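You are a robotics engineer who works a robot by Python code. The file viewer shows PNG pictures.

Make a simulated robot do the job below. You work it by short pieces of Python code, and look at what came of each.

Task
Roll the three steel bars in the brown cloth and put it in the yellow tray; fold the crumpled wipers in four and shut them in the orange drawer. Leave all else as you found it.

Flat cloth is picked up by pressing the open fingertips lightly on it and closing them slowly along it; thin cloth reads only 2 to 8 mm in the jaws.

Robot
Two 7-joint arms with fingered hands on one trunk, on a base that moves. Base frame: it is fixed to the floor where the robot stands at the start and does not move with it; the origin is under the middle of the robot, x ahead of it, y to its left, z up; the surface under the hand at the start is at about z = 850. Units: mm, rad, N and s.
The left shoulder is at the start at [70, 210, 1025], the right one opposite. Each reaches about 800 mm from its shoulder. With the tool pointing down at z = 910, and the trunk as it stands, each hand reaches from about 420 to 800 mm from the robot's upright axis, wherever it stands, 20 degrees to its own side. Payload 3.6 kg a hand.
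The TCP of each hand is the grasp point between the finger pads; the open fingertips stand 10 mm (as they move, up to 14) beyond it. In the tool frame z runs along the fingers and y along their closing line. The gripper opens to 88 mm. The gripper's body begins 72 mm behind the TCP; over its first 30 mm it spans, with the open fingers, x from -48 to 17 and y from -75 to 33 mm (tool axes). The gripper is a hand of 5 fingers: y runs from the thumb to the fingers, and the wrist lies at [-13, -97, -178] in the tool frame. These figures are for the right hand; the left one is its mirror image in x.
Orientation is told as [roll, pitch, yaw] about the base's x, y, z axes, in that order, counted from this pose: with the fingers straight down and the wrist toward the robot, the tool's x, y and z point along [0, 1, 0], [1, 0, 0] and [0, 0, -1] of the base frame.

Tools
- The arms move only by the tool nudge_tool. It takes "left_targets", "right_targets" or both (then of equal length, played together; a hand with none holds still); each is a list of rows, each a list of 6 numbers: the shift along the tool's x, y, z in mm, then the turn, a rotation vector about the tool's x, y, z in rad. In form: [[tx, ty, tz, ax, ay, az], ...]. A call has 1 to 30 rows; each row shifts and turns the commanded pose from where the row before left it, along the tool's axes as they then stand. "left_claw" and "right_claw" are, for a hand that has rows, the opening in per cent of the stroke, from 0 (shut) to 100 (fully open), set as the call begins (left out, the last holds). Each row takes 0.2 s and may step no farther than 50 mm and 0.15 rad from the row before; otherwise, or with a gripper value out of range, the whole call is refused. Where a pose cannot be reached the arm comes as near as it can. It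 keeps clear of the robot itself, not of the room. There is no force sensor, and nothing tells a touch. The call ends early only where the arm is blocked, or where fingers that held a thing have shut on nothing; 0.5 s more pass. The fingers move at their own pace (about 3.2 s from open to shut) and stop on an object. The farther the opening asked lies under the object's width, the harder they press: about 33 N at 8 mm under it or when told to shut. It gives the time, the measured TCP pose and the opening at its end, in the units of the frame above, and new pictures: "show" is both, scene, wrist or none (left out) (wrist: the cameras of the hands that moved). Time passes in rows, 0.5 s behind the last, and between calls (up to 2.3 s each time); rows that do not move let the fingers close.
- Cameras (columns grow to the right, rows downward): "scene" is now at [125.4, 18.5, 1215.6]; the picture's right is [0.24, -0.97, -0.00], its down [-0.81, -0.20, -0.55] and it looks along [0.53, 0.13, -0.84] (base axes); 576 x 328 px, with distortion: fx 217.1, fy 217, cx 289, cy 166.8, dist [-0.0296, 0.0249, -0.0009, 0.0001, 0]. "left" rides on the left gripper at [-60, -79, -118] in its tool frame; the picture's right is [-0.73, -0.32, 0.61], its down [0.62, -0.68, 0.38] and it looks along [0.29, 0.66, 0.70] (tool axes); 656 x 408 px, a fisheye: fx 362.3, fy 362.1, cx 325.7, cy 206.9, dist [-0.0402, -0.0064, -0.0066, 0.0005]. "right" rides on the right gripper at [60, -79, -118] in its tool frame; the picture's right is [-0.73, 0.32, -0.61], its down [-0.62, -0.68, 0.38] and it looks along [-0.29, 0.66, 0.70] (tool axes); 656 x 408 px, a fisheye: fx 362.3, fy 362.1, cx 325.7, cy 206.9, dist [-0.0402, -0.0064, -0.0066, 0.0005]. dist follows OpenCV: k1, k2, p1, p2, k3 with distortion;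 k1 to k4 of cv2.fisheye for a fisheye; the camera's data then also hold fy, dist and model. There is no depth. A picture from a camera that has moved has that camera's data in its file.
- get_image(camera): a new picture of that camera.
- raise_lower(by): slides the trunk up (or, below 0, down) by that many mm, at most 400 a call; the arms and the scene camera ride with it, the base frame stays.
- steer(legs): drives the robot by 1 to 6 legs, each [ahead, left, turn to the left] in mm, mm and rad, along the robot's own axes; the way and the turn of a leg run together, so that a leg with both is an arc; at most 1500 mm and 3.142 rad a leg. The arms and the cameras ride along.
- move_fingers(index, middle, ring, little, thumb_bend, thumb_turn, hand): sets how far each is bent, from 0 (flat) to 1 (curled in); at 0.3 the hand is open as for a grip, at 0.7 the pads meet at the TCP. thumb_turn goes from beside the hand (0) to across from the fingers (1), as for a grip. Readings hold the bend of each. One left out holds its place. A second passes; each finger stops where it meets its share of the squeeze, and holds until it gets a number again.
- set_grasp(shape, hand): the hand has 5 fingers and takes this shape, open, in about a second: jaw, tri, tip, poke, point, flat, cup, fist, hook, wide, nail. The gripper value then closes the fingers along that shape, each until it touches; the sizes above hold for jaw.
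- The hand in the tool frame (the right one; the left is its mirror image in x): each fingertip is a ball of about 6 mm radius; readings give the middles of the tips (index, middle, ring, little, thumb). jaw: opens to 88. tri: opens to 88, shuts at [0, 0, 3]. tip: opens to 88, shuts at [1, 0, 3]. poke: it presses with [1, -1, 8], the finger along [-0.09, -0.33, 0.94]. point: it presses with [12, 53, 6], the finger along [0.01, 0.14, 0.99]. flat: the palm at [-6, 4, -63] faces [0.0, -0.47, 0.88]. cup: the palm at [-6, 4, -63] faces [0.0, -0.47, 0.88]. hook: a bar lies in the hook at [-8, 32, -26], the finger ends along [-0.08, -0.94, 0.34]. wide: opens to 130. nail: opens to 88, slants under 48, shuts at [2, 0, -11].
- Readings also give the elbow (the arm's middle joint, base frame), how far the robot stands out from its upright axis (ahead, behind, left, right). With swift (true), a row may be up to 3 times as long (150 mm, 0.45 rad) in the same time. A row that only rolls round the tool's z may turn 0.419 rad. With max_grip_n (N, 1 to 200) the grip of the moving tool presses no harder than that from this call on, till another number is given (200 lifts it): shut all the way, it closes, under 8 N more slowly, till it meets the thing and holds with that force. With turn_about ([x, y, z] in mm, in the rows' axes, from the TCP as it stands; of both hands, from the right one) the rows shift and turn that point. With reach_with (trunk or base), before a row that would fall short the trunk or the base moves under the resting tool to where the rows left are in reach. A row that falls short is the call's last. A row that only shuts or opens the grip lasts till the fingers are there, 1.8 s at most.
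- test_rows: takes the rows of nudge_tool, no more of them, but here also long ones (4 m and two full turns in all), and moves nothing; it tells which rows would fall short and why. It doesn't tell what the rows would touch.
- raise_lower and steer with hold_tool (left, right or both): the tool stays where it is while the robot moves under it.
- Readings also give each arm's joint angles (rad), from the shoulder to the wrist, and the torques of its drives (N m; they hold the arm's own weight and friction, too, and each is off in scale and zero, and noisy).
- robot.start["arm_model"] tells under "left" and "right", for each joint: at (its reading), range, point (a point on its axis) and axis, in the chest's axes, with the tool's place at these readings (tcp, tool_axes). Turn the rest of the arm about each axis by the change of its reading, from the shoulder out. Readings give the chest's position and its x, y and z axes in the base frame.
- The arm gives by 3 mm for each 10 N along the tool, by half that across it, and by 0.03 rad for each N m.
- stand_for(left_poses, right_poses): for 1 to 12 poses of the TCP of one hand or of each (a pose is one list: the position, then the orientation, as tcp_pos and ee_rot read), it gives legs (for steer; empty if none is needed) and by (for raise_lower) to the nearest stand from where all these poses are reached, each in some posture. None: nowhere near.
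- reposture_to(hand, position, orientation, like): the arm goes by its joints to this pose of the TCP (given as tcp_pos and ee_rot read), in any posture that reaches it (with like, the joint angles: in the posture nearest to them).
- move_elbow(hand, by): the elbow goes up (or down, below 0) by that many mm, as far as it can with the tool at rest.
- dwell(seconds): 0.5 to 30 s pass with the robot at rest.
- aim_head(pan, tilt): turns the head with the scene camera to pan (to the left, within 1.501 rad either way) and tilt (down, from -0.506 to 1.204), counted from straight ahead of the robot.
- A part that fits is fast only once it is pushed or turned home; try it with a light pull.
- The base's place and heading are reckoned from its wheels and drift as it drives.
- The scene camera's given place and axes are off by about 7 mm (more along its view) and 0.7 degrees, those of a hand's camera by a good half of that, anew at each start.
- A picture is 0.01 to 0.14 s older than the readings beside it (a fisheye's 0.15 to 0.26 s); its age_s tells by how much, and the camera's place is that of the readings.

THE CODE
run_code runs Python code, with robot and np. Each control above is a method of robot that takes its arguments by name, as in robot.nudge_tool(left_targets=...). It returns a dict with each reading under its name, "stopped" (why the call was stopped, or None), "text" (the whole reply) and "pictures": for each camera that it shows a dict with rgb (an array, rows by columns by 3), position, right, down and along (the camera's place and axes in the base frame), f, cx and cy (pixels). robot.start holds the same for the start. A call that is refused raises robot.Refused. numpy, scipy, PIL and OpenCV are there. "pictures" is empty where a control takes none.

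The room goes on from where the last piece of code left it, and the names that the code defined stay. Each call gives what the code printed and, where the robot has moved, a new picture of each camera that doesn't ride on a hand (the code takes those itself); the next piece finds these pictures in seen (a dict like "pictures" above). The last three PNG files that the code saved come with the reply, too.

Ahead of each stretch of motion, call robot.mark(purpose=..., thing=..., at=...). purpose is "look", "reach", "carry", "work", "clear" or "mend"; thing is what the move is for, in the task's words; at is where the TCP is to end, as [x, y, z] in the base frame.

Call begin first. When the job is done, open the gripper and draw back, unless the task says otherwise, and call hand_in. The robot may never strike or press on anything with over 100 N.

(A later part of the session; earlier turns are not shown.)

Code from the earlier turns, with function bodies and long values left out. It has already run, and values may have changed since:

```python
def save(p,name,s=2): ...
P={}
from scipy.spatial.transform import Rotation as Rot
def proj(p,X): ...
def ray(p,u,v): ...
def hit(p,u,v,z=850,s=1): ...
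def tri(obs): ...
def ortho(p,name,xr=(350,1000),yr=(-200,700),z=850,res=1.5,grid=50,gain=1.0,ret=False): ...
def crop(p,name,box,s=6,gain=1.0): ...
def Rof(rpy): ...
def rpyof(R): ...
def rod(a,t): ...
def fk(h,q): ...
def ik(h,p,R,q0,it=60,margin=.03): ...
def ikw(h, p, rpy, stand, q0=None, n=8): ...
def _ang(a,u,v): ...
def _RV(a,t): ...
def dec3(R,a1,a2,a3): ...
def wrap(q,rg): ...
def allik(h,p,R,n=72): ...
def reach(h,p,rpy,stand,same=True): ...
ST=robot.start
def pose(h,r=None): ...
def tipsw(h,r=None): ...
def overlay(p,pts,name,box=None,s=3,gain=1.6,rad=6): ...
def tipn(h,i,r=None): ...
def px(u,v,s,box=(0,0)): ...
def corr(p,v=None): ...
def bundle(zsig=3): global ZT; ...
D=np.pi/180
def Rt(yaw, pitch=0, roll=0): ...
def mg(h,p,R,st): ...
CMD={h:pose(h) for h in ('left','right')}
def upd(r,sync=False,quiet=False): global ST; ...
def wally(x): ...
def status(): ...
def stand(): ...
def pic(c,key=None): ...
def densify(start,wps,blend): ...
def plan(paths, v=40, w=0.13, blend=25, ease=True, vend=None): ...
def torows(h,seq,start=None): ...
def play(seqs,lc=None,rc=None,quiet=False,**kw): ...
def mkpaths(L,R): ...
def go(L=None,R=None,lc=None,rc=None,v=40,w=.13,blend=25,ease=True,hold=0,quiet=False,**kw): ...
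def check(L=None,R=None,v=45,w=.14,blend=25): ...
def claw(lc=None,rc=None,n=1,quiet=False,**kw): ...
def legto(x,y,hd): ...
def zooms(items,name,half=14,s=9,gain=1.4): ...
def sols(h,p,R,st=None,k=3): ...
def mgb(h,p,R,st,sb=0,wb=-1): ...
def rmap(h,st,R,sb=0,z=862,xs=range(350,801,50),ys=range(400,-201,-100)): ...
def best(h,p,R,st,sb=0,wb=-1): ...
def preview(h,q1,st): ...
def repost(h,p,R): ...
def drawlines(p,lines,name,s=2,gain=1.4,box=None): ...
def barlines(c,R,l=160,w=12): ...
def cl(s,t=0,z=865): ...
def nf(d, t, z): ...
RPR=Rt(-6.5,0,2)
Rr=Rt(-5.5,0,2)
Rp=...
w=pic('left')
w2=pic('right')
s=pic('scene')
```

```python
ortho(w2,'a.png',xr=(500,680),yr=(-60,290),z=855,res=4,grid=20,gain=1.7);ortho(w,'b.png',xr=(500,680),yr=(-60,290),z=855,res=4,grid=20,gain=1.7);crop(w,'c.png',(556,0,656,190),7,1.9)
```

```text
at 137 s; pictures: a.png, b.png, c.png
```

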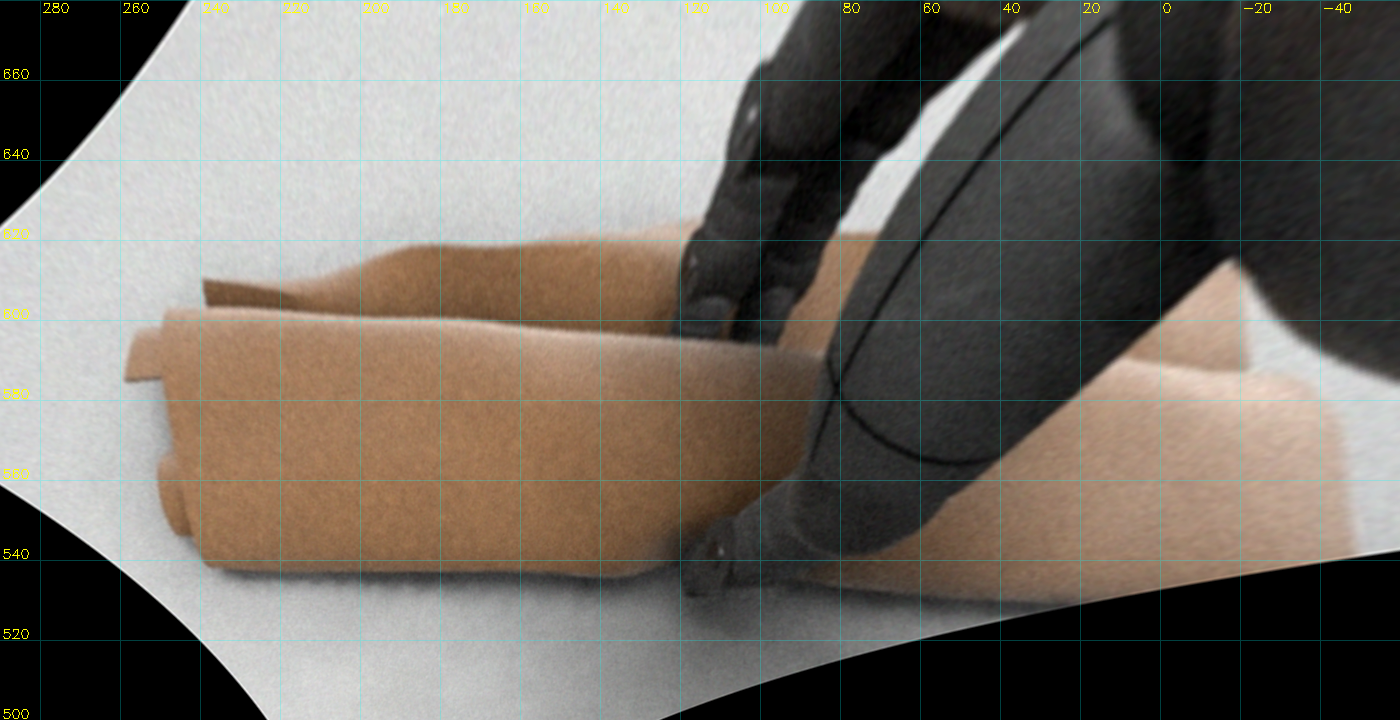

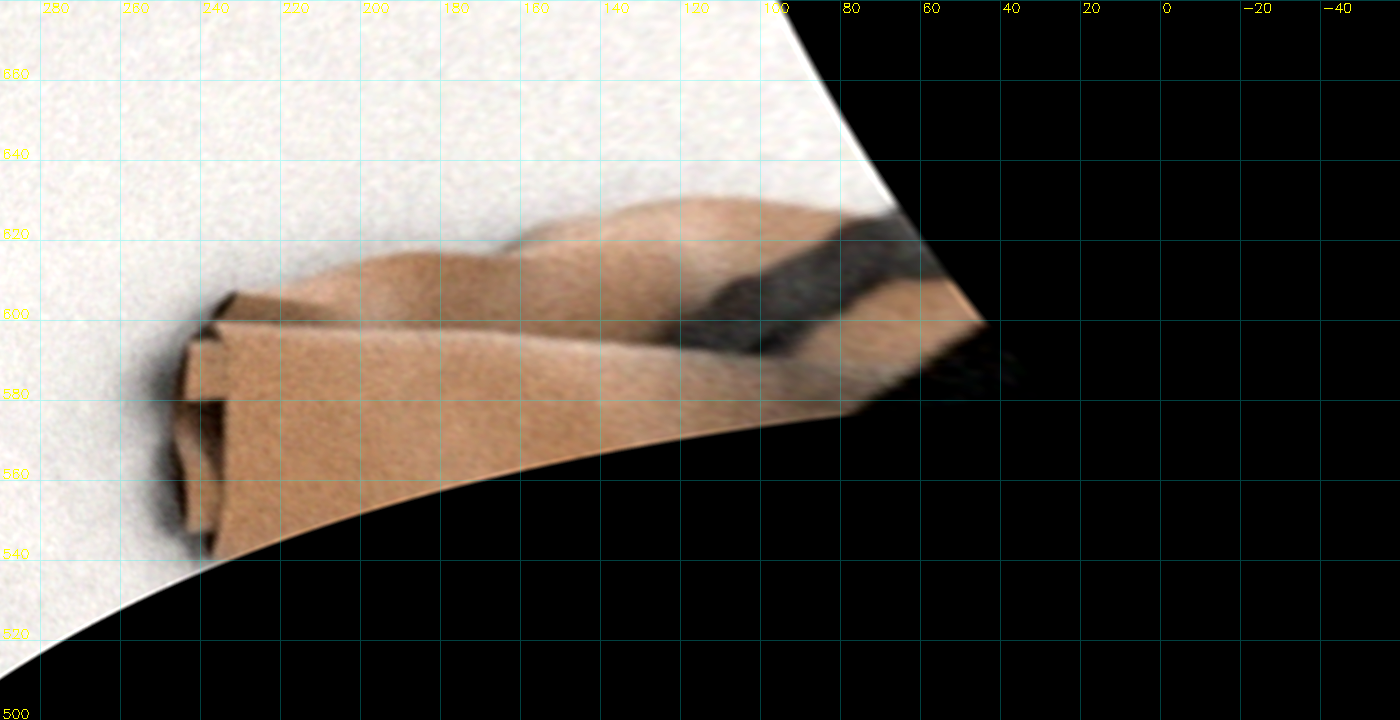

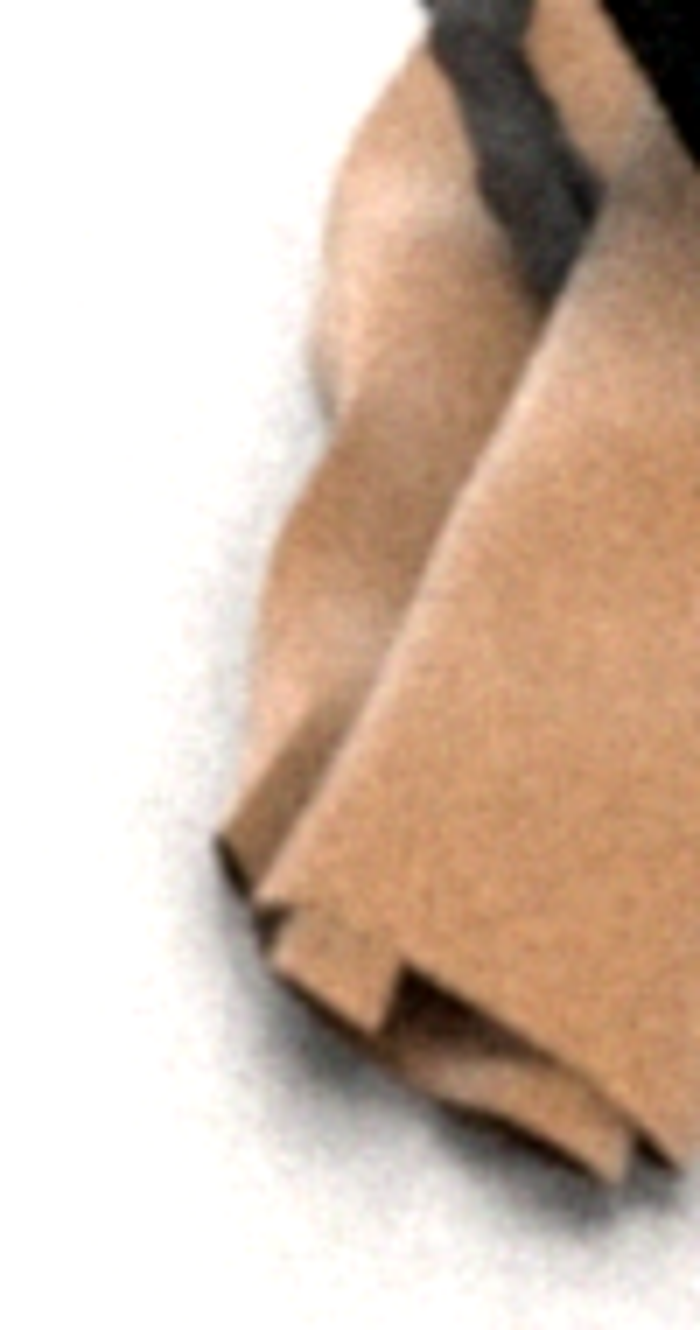

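```python
def rl(d,t,z): return np.array([563+.9954*d+.0958*t,116-.0958*d+.9954*t,z])
RL=Rt(-5.5,0,-12); RR=Rt(-5.5,0,12)
robot.mark(purpose="reach", thing="rolled brown cloth", at=list(rl(17,-60,900)))
claw(rc=58,quiet=True)
Lp=[([615,330,945],Rt(-10,0,-4)),(rl(17,61,902),RL)]; Rp=[(rl(4,0,897),Rr,14),(rl(17,-61,902),RR)]
check(L=Lp+[(rl(17,61,863),RL)],R=Rp+[(rl(17,-61,863),RR)])
```

```text
every row is in reach
left fingertips at the last pose, as now bent (base frame): [[604.0, 165.0, 861.0], [605.0, 179.0, 859.0], [582.0, 206.0, 905.0], [582.0, 217.0, 908.0], [564.0, 176.0, 861.0]]
right fingertips at the last pose, as now bent (base frame): [[609.0, 57.0, 862.0], [607.0, 44.0, 859.0], [564.0, 24.0, 904.0], [563.0, 13.0, 909.0], [537.0, 57.0, 860.0]]
at 138 s; pictures: scene
```

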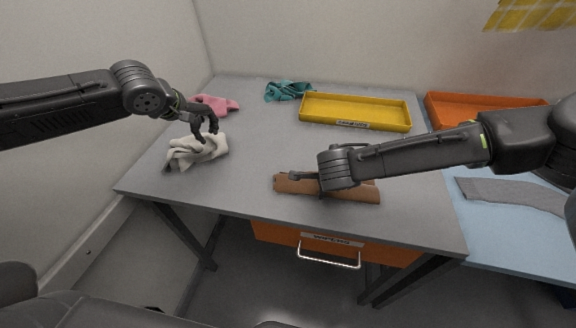

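```python
go(L=Lp,R=Rp,lc=88,rc=88,v=24)
w=pic('left'); w2=pic('right')
ortho(w,'a.png',xr=(500,680),yr=(-60,290),z=857,res=4,grid=20,gain=1.7);ortho(w2,'b.png',xr=(500,680),yr=(-60,290),z=857,res=4,grid=20,gain=1.7);
print(tipsw('left').round(0)[[0,1,4]],tipsw('right').round(0)[[0,1,4]])
```

```text
L [585.4 174.7 902.6] rpy [-11.9   0.2  -5.6] err [-0.4 -0.4  0.6] 0.2 gap 80.5 elb [441.0, 507.0, 1165.0] q [ 1.78  0.69 -1.97  2.12  0.87 -1.06  1.76]
R [572.7  53.2 902.6] rpy [12.1 -0.2 -5.4] err [-1.4 -0.5  0.6] 0.3 gap 82.1 elb [377.0, -244.0, 1181.0] q [ 1.84  0.63 -2.04  2.12  0.86 -1.03  1.85]
base [82.7, 154.8, -0.094] chest z 1123.0 out [560.0, 270.0, 460.0, 440.0] t 141.8
[[634. 163. 902.]
 [636. 176. 898.]
 [535. 179. 902.]] [[623.  56. 903.]
 [622.  42. 899.]
 [523.  58. 902.]]
at 142 s; pictures: scene, a.png, b.png
```

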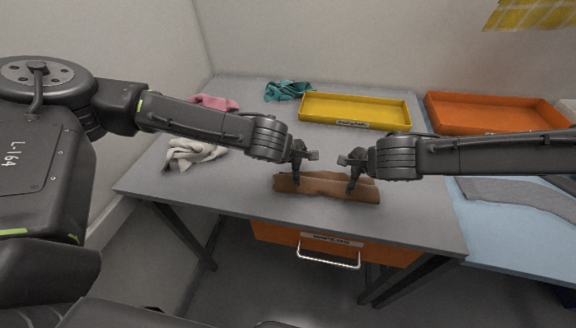

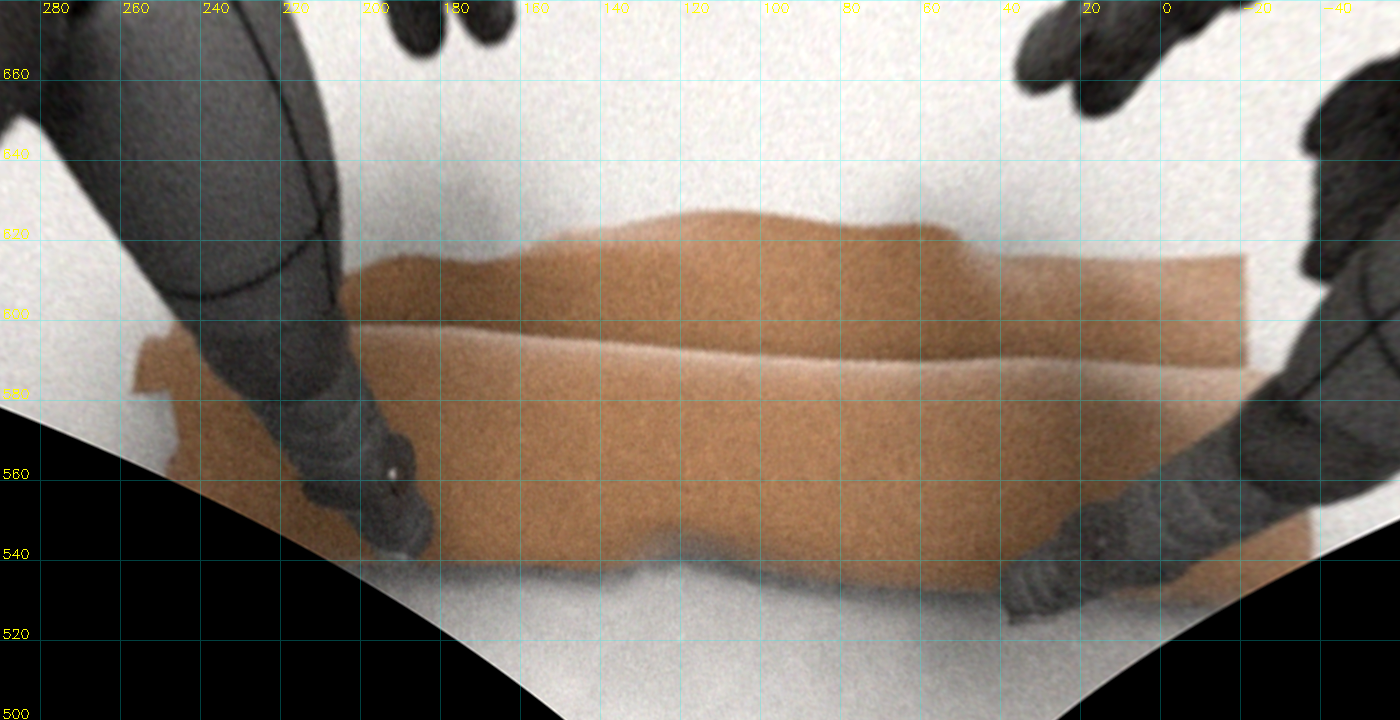

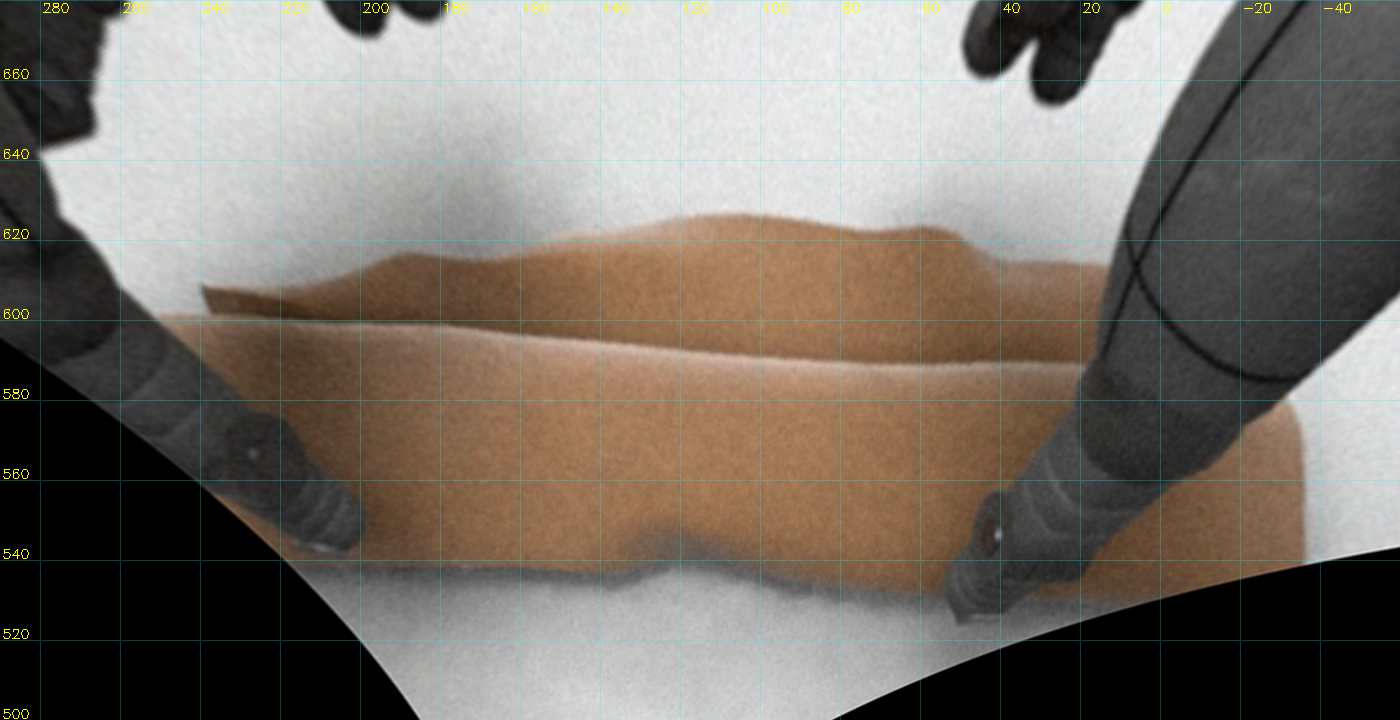

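```python
go(L=[([578.5,175.5,880],RL,14),([578.5,175.5,862.8],RL,6)],R=[([576,53.5,880],RR,14),([576,53.5,862.3],RR,6)],blend=0)
robot.mark(purpose="work", thing="tuck the loose end against the roll", at=[571,176,863])
go(L=[([570.5,176.3,862.8],RL)],R=[([559.5,55,862.3],RR)],v=2.4,ease=False,lc=20,rc=20,max_grip_n=16,hold=4)
print(ST['left_fingertips'],ST['right_fingertips'])
w=pic('left'); w2=pic('right')
ortho(w,'a.png',xr=(500,680),yr=(-60,290),z=862,res=4,grid=20,gain=1.7);ortho(w2,'b.png',xr=(500,680),yr=(-60,290),z=862,res=4,grid=20,gain=1.7);
```

```text
L [578.1 175.2 864.1] rpy [-11.9   0.2  -5.6] err [-0.4 -0.3  1.3] 0.2 gap 80.5 elb [446.0, 503.0, 1144.0] q [ 1.7   0.68 -2.02  2.12  0.73 -1.04  1.84]
R [574.7  52.9 863.3] rpy [12.1 -0.2 -5.4] err [-1.3 -0.6  1. ] 0.3 gap 82.3 elb [385.0, -240.0, 1155.0] q [ 1.74  0.61 -2.07  2.08  0.74 -1.01  1.89]
base [82.6, 154.8, -0.094] chest z 1124.4 out [560.0, 270.0, 450.0, 440.0] t 145.8
L [570.4 176.1 863.7] rpy [-12.    0.1  -5.5] err [-0.1 -0.2  0.9] 0.1 gap 37.5 elb [445.0, 505.0, 1142.0] q [ 1.69  0.68 -2.02  2.15  0.71 -1.06  1.85]
R [558.2  54.8 863.5] rpy [12.  -0.3 -5.6] err [-1.3 -0.2  1.2] 0.3 gap 38.9 elb [384.0, -242.0, 1157.0] q [ 1.75  0.61 -2.08  2.14  0.71 -1.04  1.94]
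base [82.6, 154.8, -0.094] chest z 1124.4 out [540.0, 270.0, 460.0, 440.0] t 148.8
[[-6.6, 25.9, 3.1], [7.6, 26.1, 3.8], [20.4, -4.5, -54.5], [31.5, -5.0, -58.9], [0.9, -27.3, 2.1]] [[8.4, 27.0, 2.9], [-7.0, 28.0, 2.8], [-20.8, -4.2, -54.4], [-30.8, -5.3, -59.1], [0.8, -27.3, 2.8]]
at 149 s; pictures: scene, a.png, b.png
```

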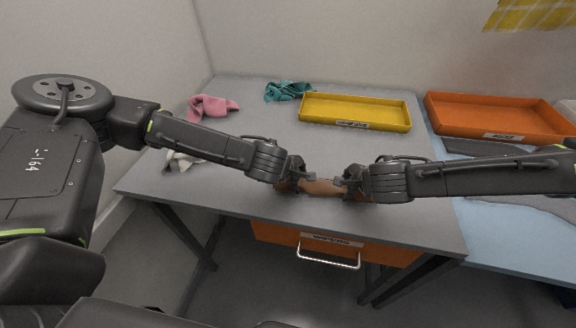

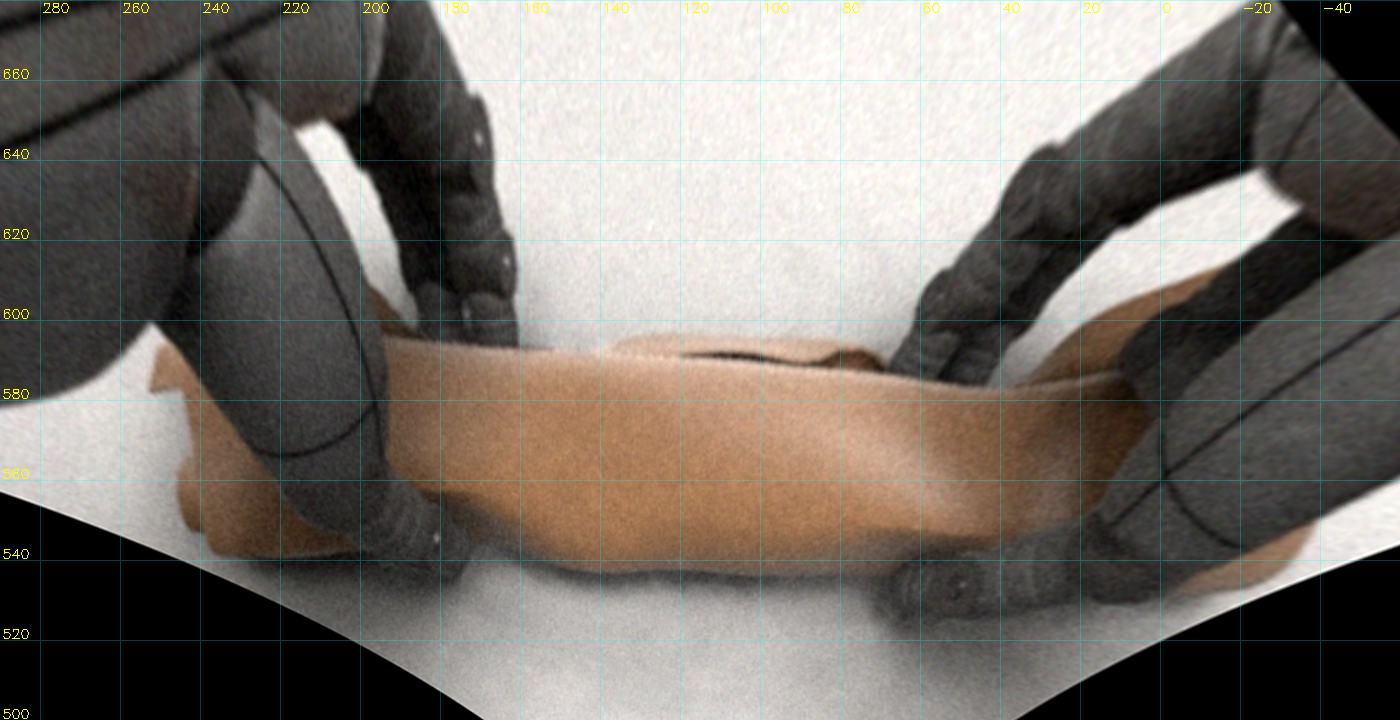

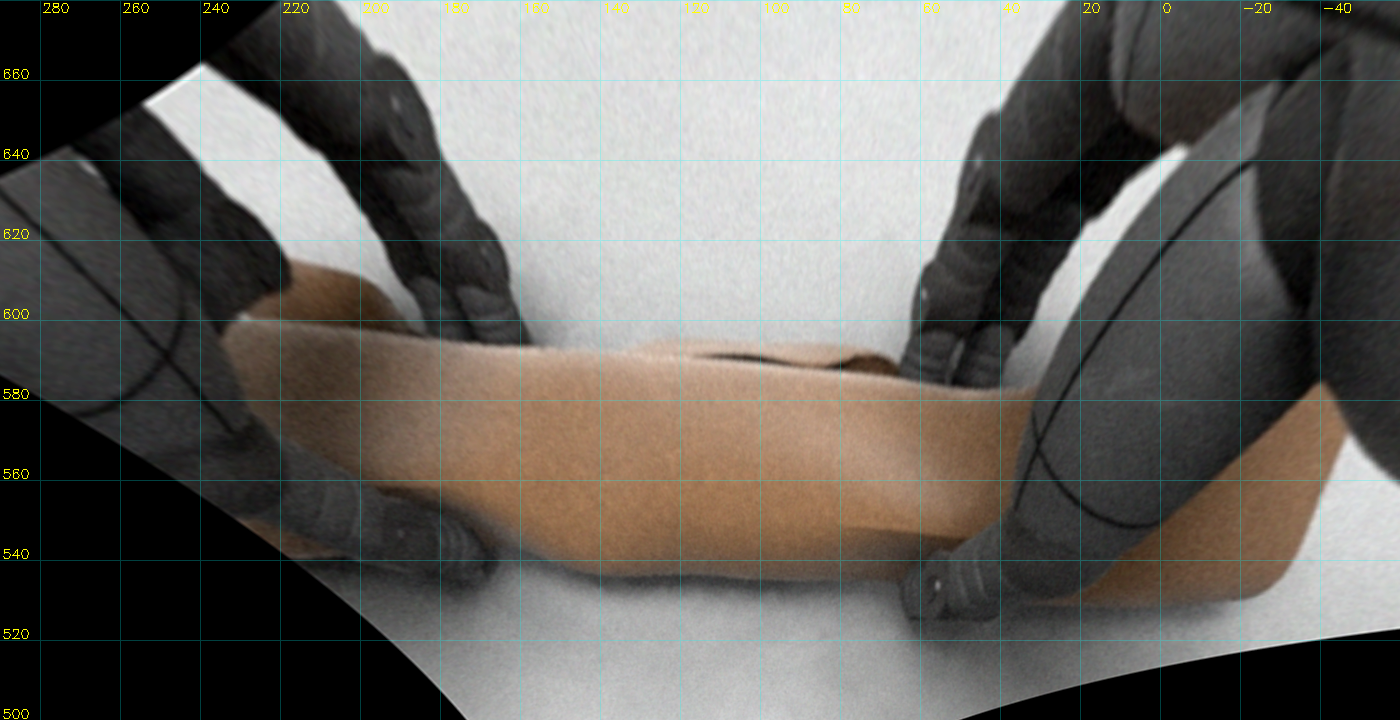

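```python
robot.mark(purpose="carry", thing="rolled cloth with the bars to the yellow tray", at=[912,70,866])
pL=CMD['left'][0].copy(); pR=CMD['right'][0].copy(); mid0=(pL+pR)/2
def both(c,yaw=0):
    Rz=Rot.from_euler('z',yaw*D).as_matrix(); c=np.array(c,float)
    return (c+Rz@(pL-mid0),Rz@RL),(c+Rz@(pR-mid0),Rz@RR)
def bothpath(cs):
    L=[];R=[]
    for c in cs:
        a,b=both(c[:3]); L.append(a+tuple(c[3:])); R.append(b+tuple(c[3:]))
    return L,R
L_,R_=bothpath([(mid0[0],mid0[1],890,8),(660,65,945,20)])
check(L=L_,R=R_)
go(L=L_,R=R_)
print(ST['left_fingertips'],ST['right_fingertips'])
w=pic('left'); w2=pic('right'); save(w,'a.png',2); save(w2,'b.png',2);s=pic('scene');crop(s,'c.png',(260,80,420,200),8,1.5)
```

```text
every row is in reach
left fingertips at the last pose, as now bent (base frame): [[690.0, 115.0, 945.0], [692.0, 129.0, 941.0], [664.0, 158.0, 996.0], [664.0, 169.0, 998.0], [637.0, 129.0, 944.0]]
right fingertips at the last pose, as now bent (base frame): [[681.0, 10.0, 943.0], [681.0, -4.0, 941.0], [646.0, -27.0, 995.0], [644.0, -37.0, 996.0], [627.0, 9.0, 942.0]]
L [665.9 124.4 946. ] rpy [-12.1   0.   -5.7] err [ 0.4 -1.2  0.8] 0.2 gap 37.3 elb [463.0, 449.0, 1184.0] q [ 1.82  0.48 -1.9   1.74  1.11 -0.98  1.53]
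R [653.7   3.6 944.9] rpy [12.   0.1 -5.6] err [-0.8 -0.7  0.1] 0.2 gap 38.9 elb [367.0, -251.0, 1199.0] q [ 1.92  0.66 -2.04  1.82  1.15 -0.87  1.46]
base [82.7, 154.8, -0.094] chest z 1123.4 out [640.0, 270.0, 400.0, 450.0] t 152.2
[[-6.6, 25.9, 3.1], [6.5, 25.0, 4.1], [20.4, -4.5, -54.5], [30.2, -5.4, -60.1], [0.9, -27.3, 2.1]] [[8.0, 26.2, 2.4], [-7.0, 26.8, 4.2], [-20.8, -4.1, -55.1], [-30.8, -5.3, -59.1], [0.9, -27.3, 3.1]]
at 152 s; pictures: scene, a.png, b.png, c.png
```

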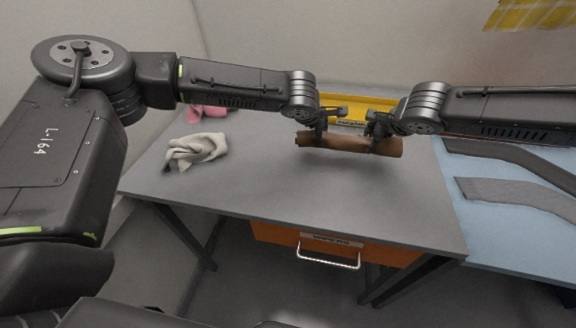

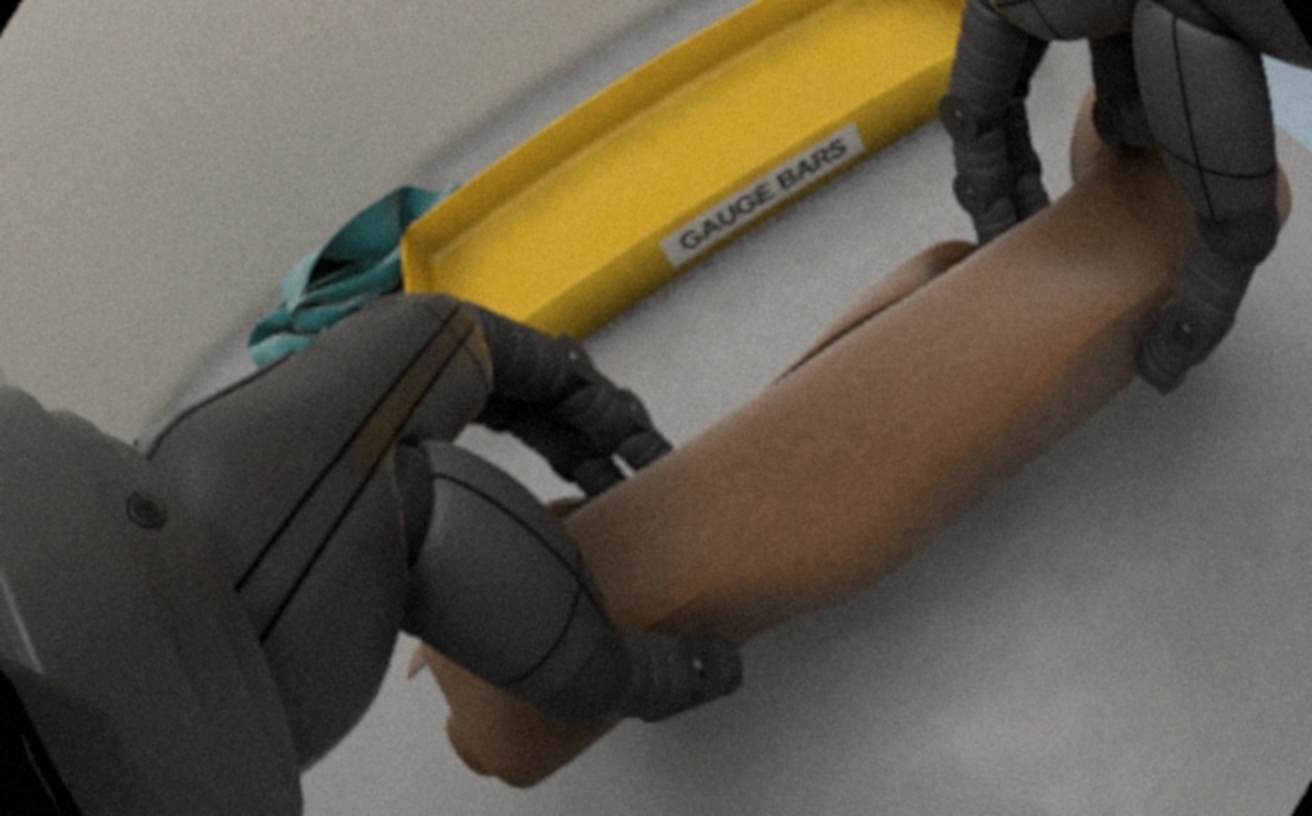

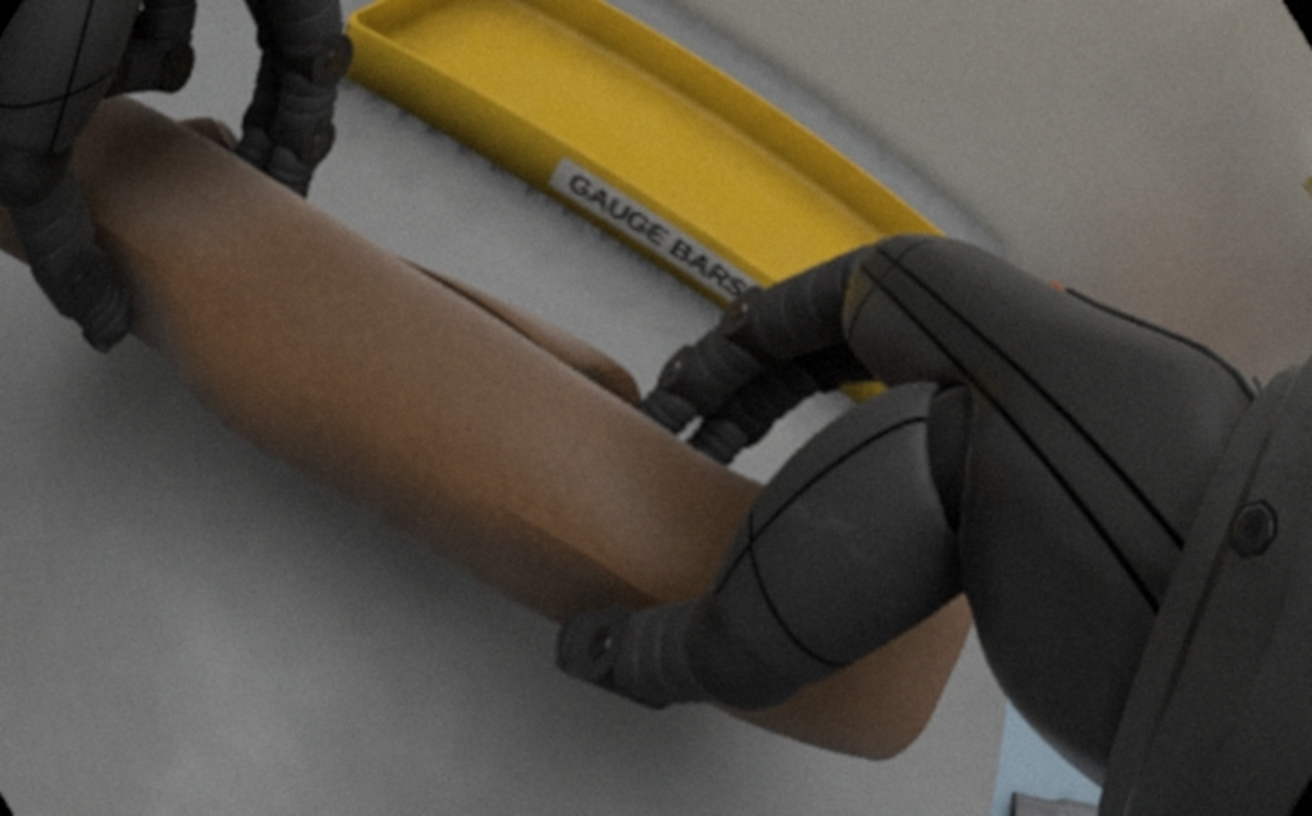

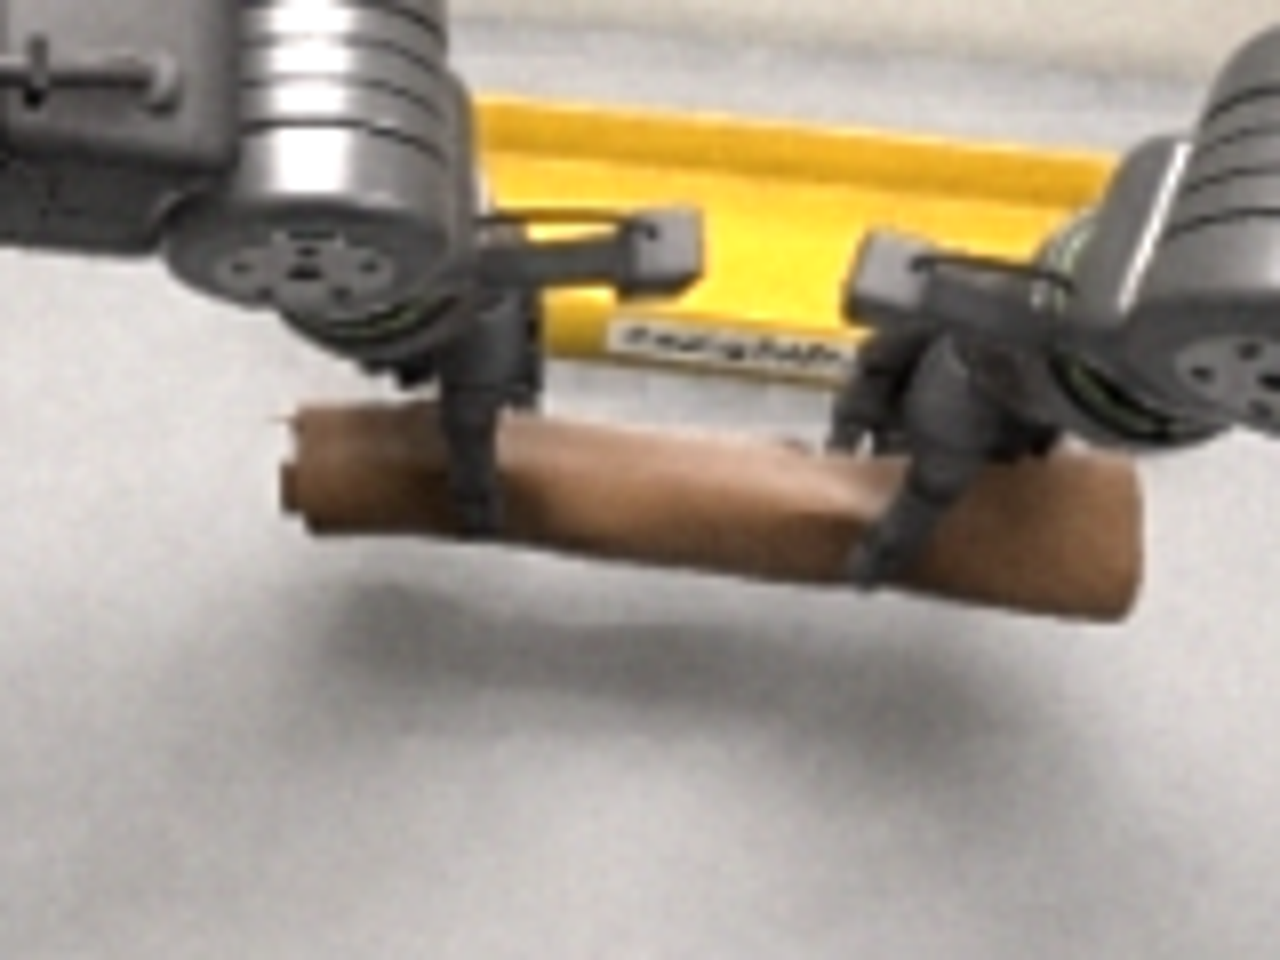

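```python
def drive(x,y,hd=-5.3,**kw):
    r=robot.steer(legs=[legto(x,y,hd)],**kw); upd(r,sync=True); return r
drive(222,112)
w=pic('left'); w2=pic('right'); s=pic('scene')
ortho(w,'a.png',xr=(780,1040),yr=(-220,240),z=884,res=3,grid=20,gain=1.4);ortho(w2,'b.png',xr=(780,1040),yr=(-220,240),z=884,res=3,grid=20,gain=1.4);ortho(corr(P['s3']),'c.png',xr=(780,1040),yr=(-220,240),z=884,res=3,grid=20,gain=1.1);
```

```text
L [803.7  83.8 945.2] rpy [-12.2   0.   -5.4] err [0. 0. 0.] 0.0 gap 37.3 elb [599.0, 408.0, 1184.0] q [ 1.82  0.49 -1.9   1.74  1.11 -0.98  1.54]
R [792.5 -37.1 944.1] rpy [12.   0.1 -5.3] err [0. 0. 0.] 0.0 gap 38.6 elb [506.0, -293.0, 1199.0] q [ 1.92  0.66 -2.04  1.82  1.15 -0.87  1.46]
base [225.7, 113.0, -0.086] chest z 1123.4 out [640.0, 270.0, 400.0, 450.0] t 157.5
at 158 s; pictures: scene, a.png, b.png, c.png
```

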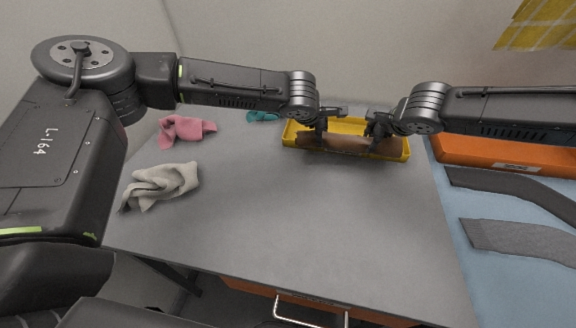

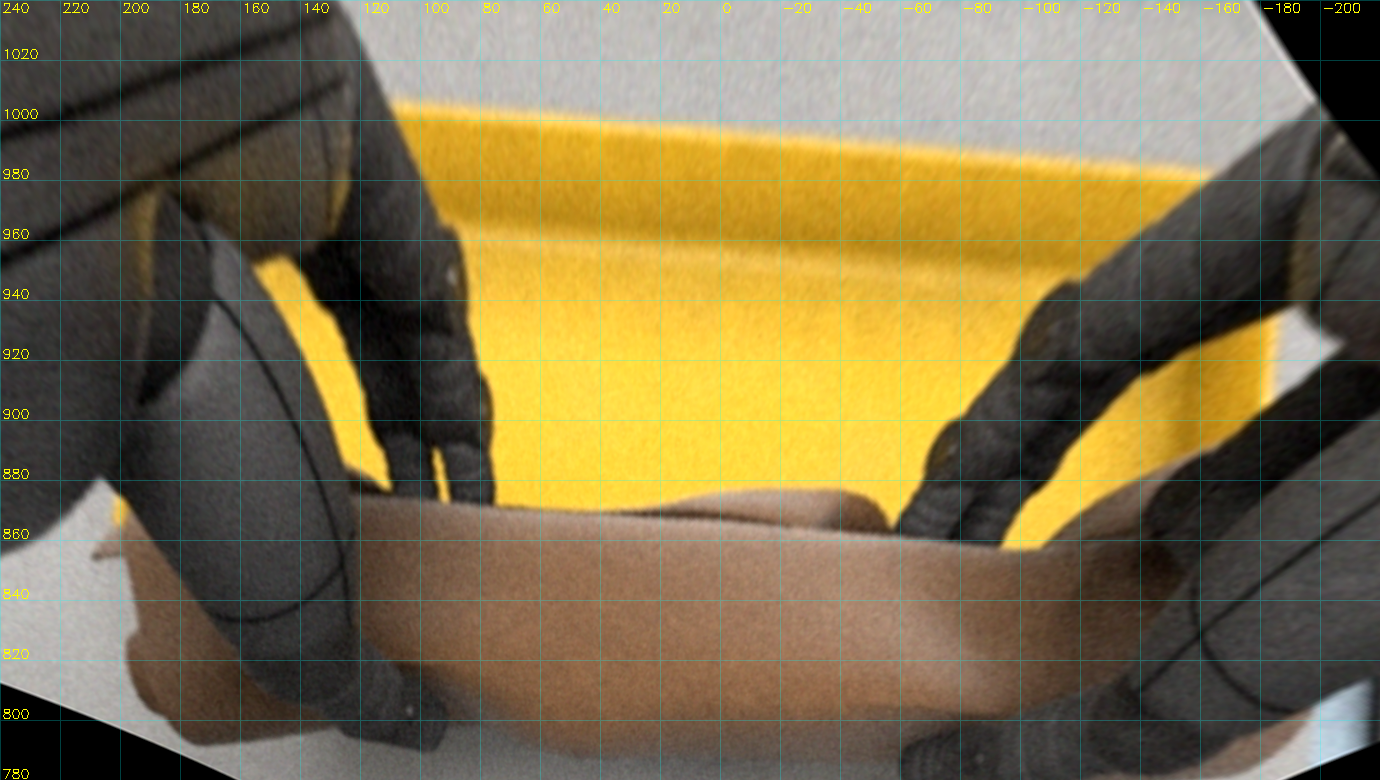

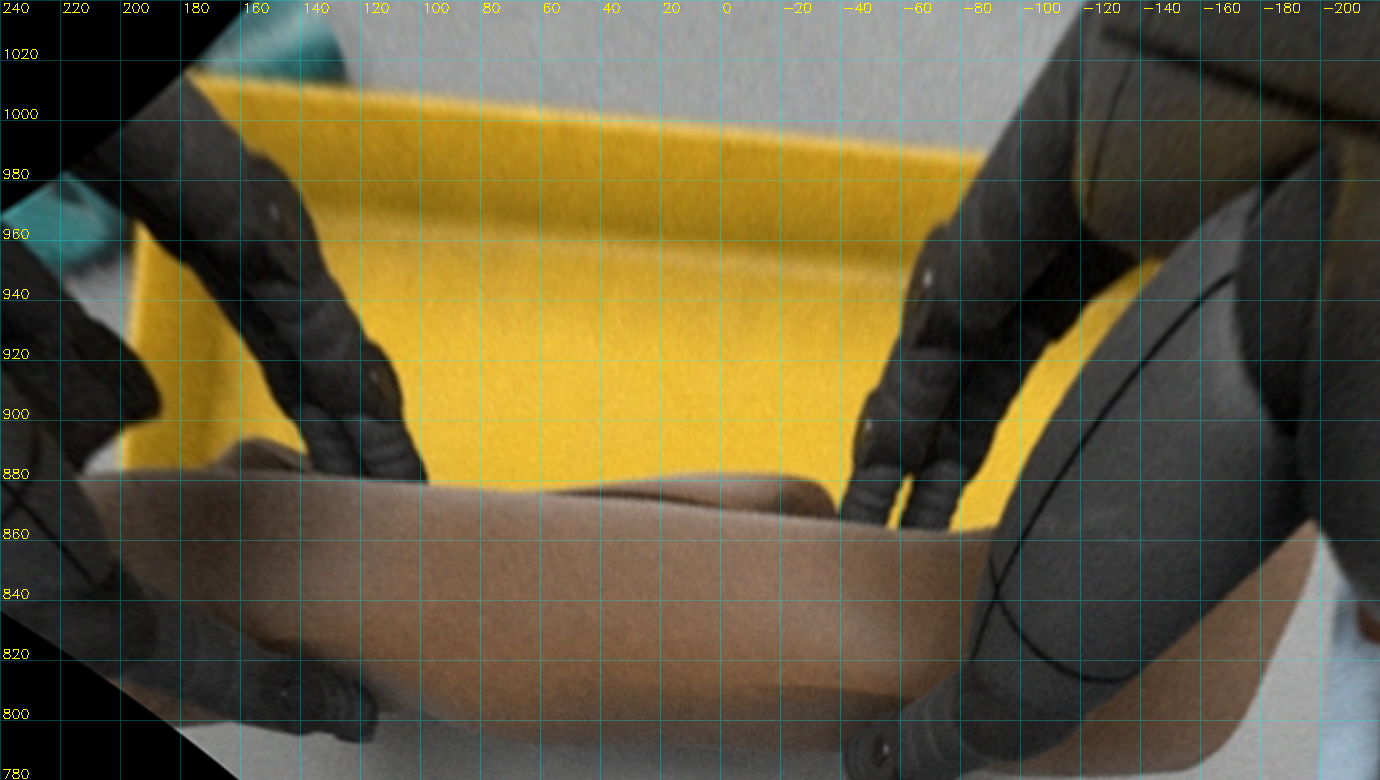

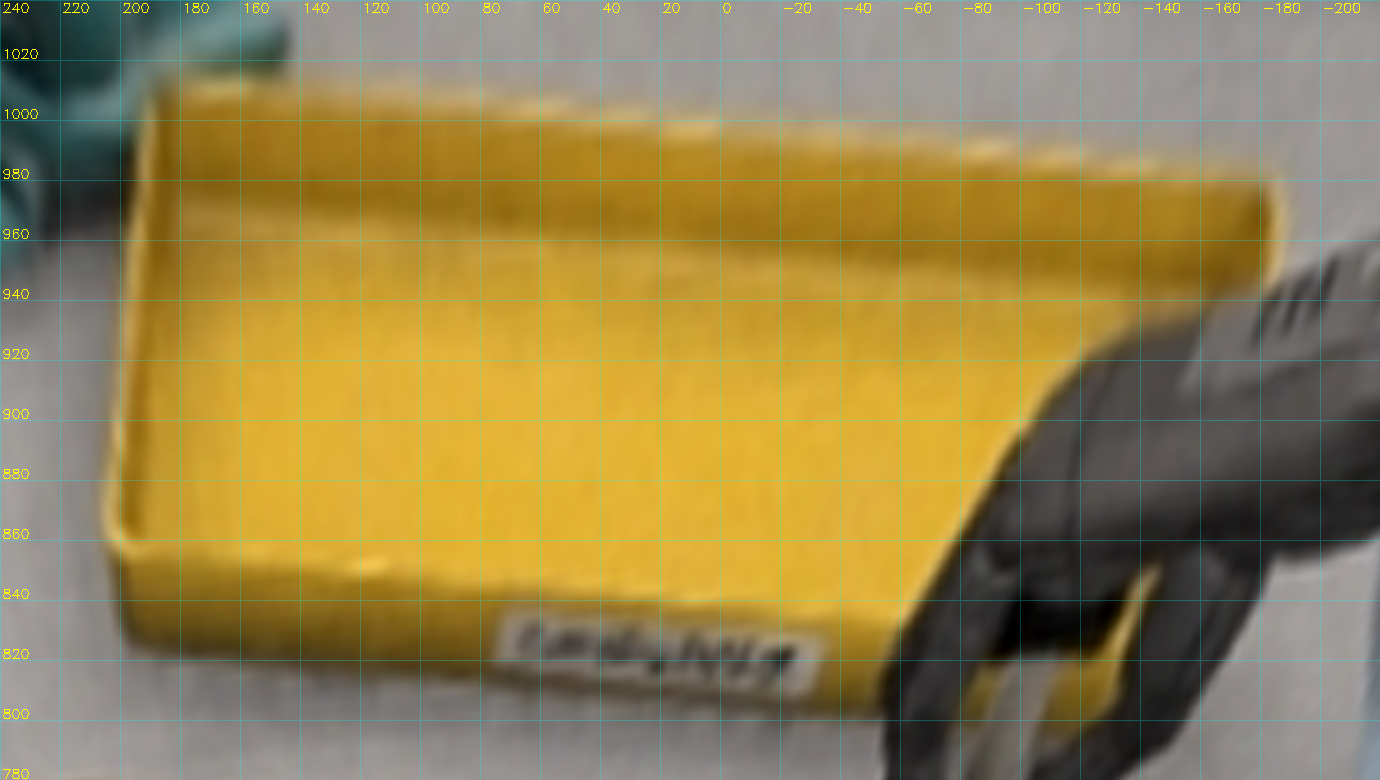

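```python
L_,R_=bothpath([(885,18,935,22),(900,16.5,888,14),(913,15,872,7),(914,15,866,4)])
check(L=L_,R=R_)
go(L=L_,R=R_,blend=12)
print(ST['left_fingertips'],ST['right_fingertips'])
```

```text
every row is in reach
left fingertips at the last pose, as now bent (base frame): [[943.0, 66.0, 866.0], [944.0, 80.0, 862.0], [917.0, 108.0, 917.0], [917.0, 119.0, 919.0], [891.0, 79.0, 865.0]]
right fingertips at the last pose, as now bent (base frame): [[934.0, -39.0, 866.0], [934.0, -54.0, 863.0], [900.0, -77.0, 916.0], [898.0, -87.0, 918.0], [880.0, -41.0, 864.0]]
L [918.8  75.9 868.1] rpy [-12.2  -0.2  -5.5] err [-0.7  0.2  1.9] 0.3 gap 37.3 elb [619.0, 333.0, 1114.0] q [ 1.57  0.24 -1.87  1.04  1.26 -0.74  1.1 ]
R [908.  -45.2 867.9] rpy [12.1  0.  -5.2] err [-0.5  0.5  2.1] 0.3 gap 38.6 elb [559.0, -221.0, 1130.0] q [ 1.63  0.38 -1.99  1.14  1.35 -0.66  1.05]
base [225.5, 113.1, -0.086] chest z 1123.4 out [750.0, 270.0, 330.0, 380.0] t 161.0
[[-6.6, 25.9, 3.1], [6.5, 25.0, 4.1], [20.4, -4.5, -54.5], [30.2, -5.4, -60.1], [0.2, -27.7, 2.7]] [[8.0, 26.2, 2.4], [-7.0, 26.8, 4.2], [-20.8, -4.1, -55.1], [-30.8, -5.3, -59.1], [0.9, -27.3, 3.1]]
at 161 s; pictures: scene
```

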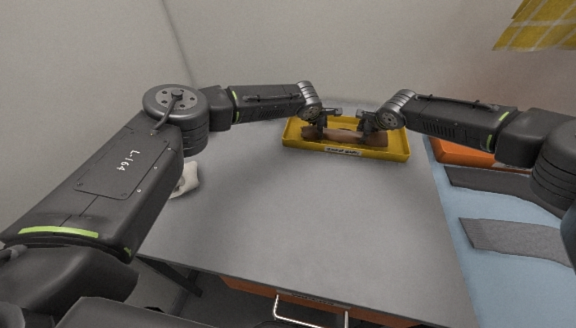

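```python
robot.mark(purpose="clear", thing="rolled cloth in the yellow tray", at=[900,-50,920])
claw(lc=56,rc=56,quiet=True)
a,b=both((910,15,915))
go(L=[a+(16,)],R=[b+(16,)],quiet=True)
w=pic('left'); w2=pic('right'); save(w2,'a.png',2)
robot.mark(purpose="reach", thing="teal wiper", at=[930,320,950])
Lp=[([925,320,955],Rt(-10,8))]; Rp=[([740,-100,965],Rt(0))]
check(L=Lp,R=Rp)
go(L=Lp,R=Rp,lc=32,rc=32,v=35)
w=pic('left','t1'); s=pic('scene','t1s'); save(w,'b.png',2); crop(s,'c.png',(210,70,430,170),6,1.2)
```

```text
every row is in reach
left fingertips at the last pose, as now bent (base frame): [[956.0, 308.0, 957.0], [959.0, 322.0, 958.0], [915.0, 344.0, 1001.0], [915.0, 354.0, 1006.0], [890.0, 327.0, 948.0]]
right fingertips at the last pose, as now bent (base frame): [[773.0, -92.0, 963.0], [773.0, -106.0, 963.0], [733.0, -120.0, 1013.0], [732.0, -129.0, 1018.0], [704.0, -99.0, 963.0]]
L [924.4 321.  955.6] rpy [ -0.1  -8.1 -10. ] err [-0.6  1.   0.6] 0.1 gap 30.8 elb [554.0, 500.0, 1165.0] q [ 1.8   0.82 -1.94  1.4   1.27 -0.72  0.7 ]
R [739.4 -99.2 965.5] rpy [ 0.  -0.2  0.1] err [-0.6  0.8  0.5] 0.3 gap 29.9 elb [460.0, -333.0, 1217.0] q [ 2.06  0.83 -2.1   2.03  1.16 -1.    1.26]
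base [225.5, 113.1, -0.086] chest z 1123.5 out [730.0, 270.0, 490.0, 490.0] t 166.5
at 166 s; pictures: scene, a.png, b.png, c.png
```

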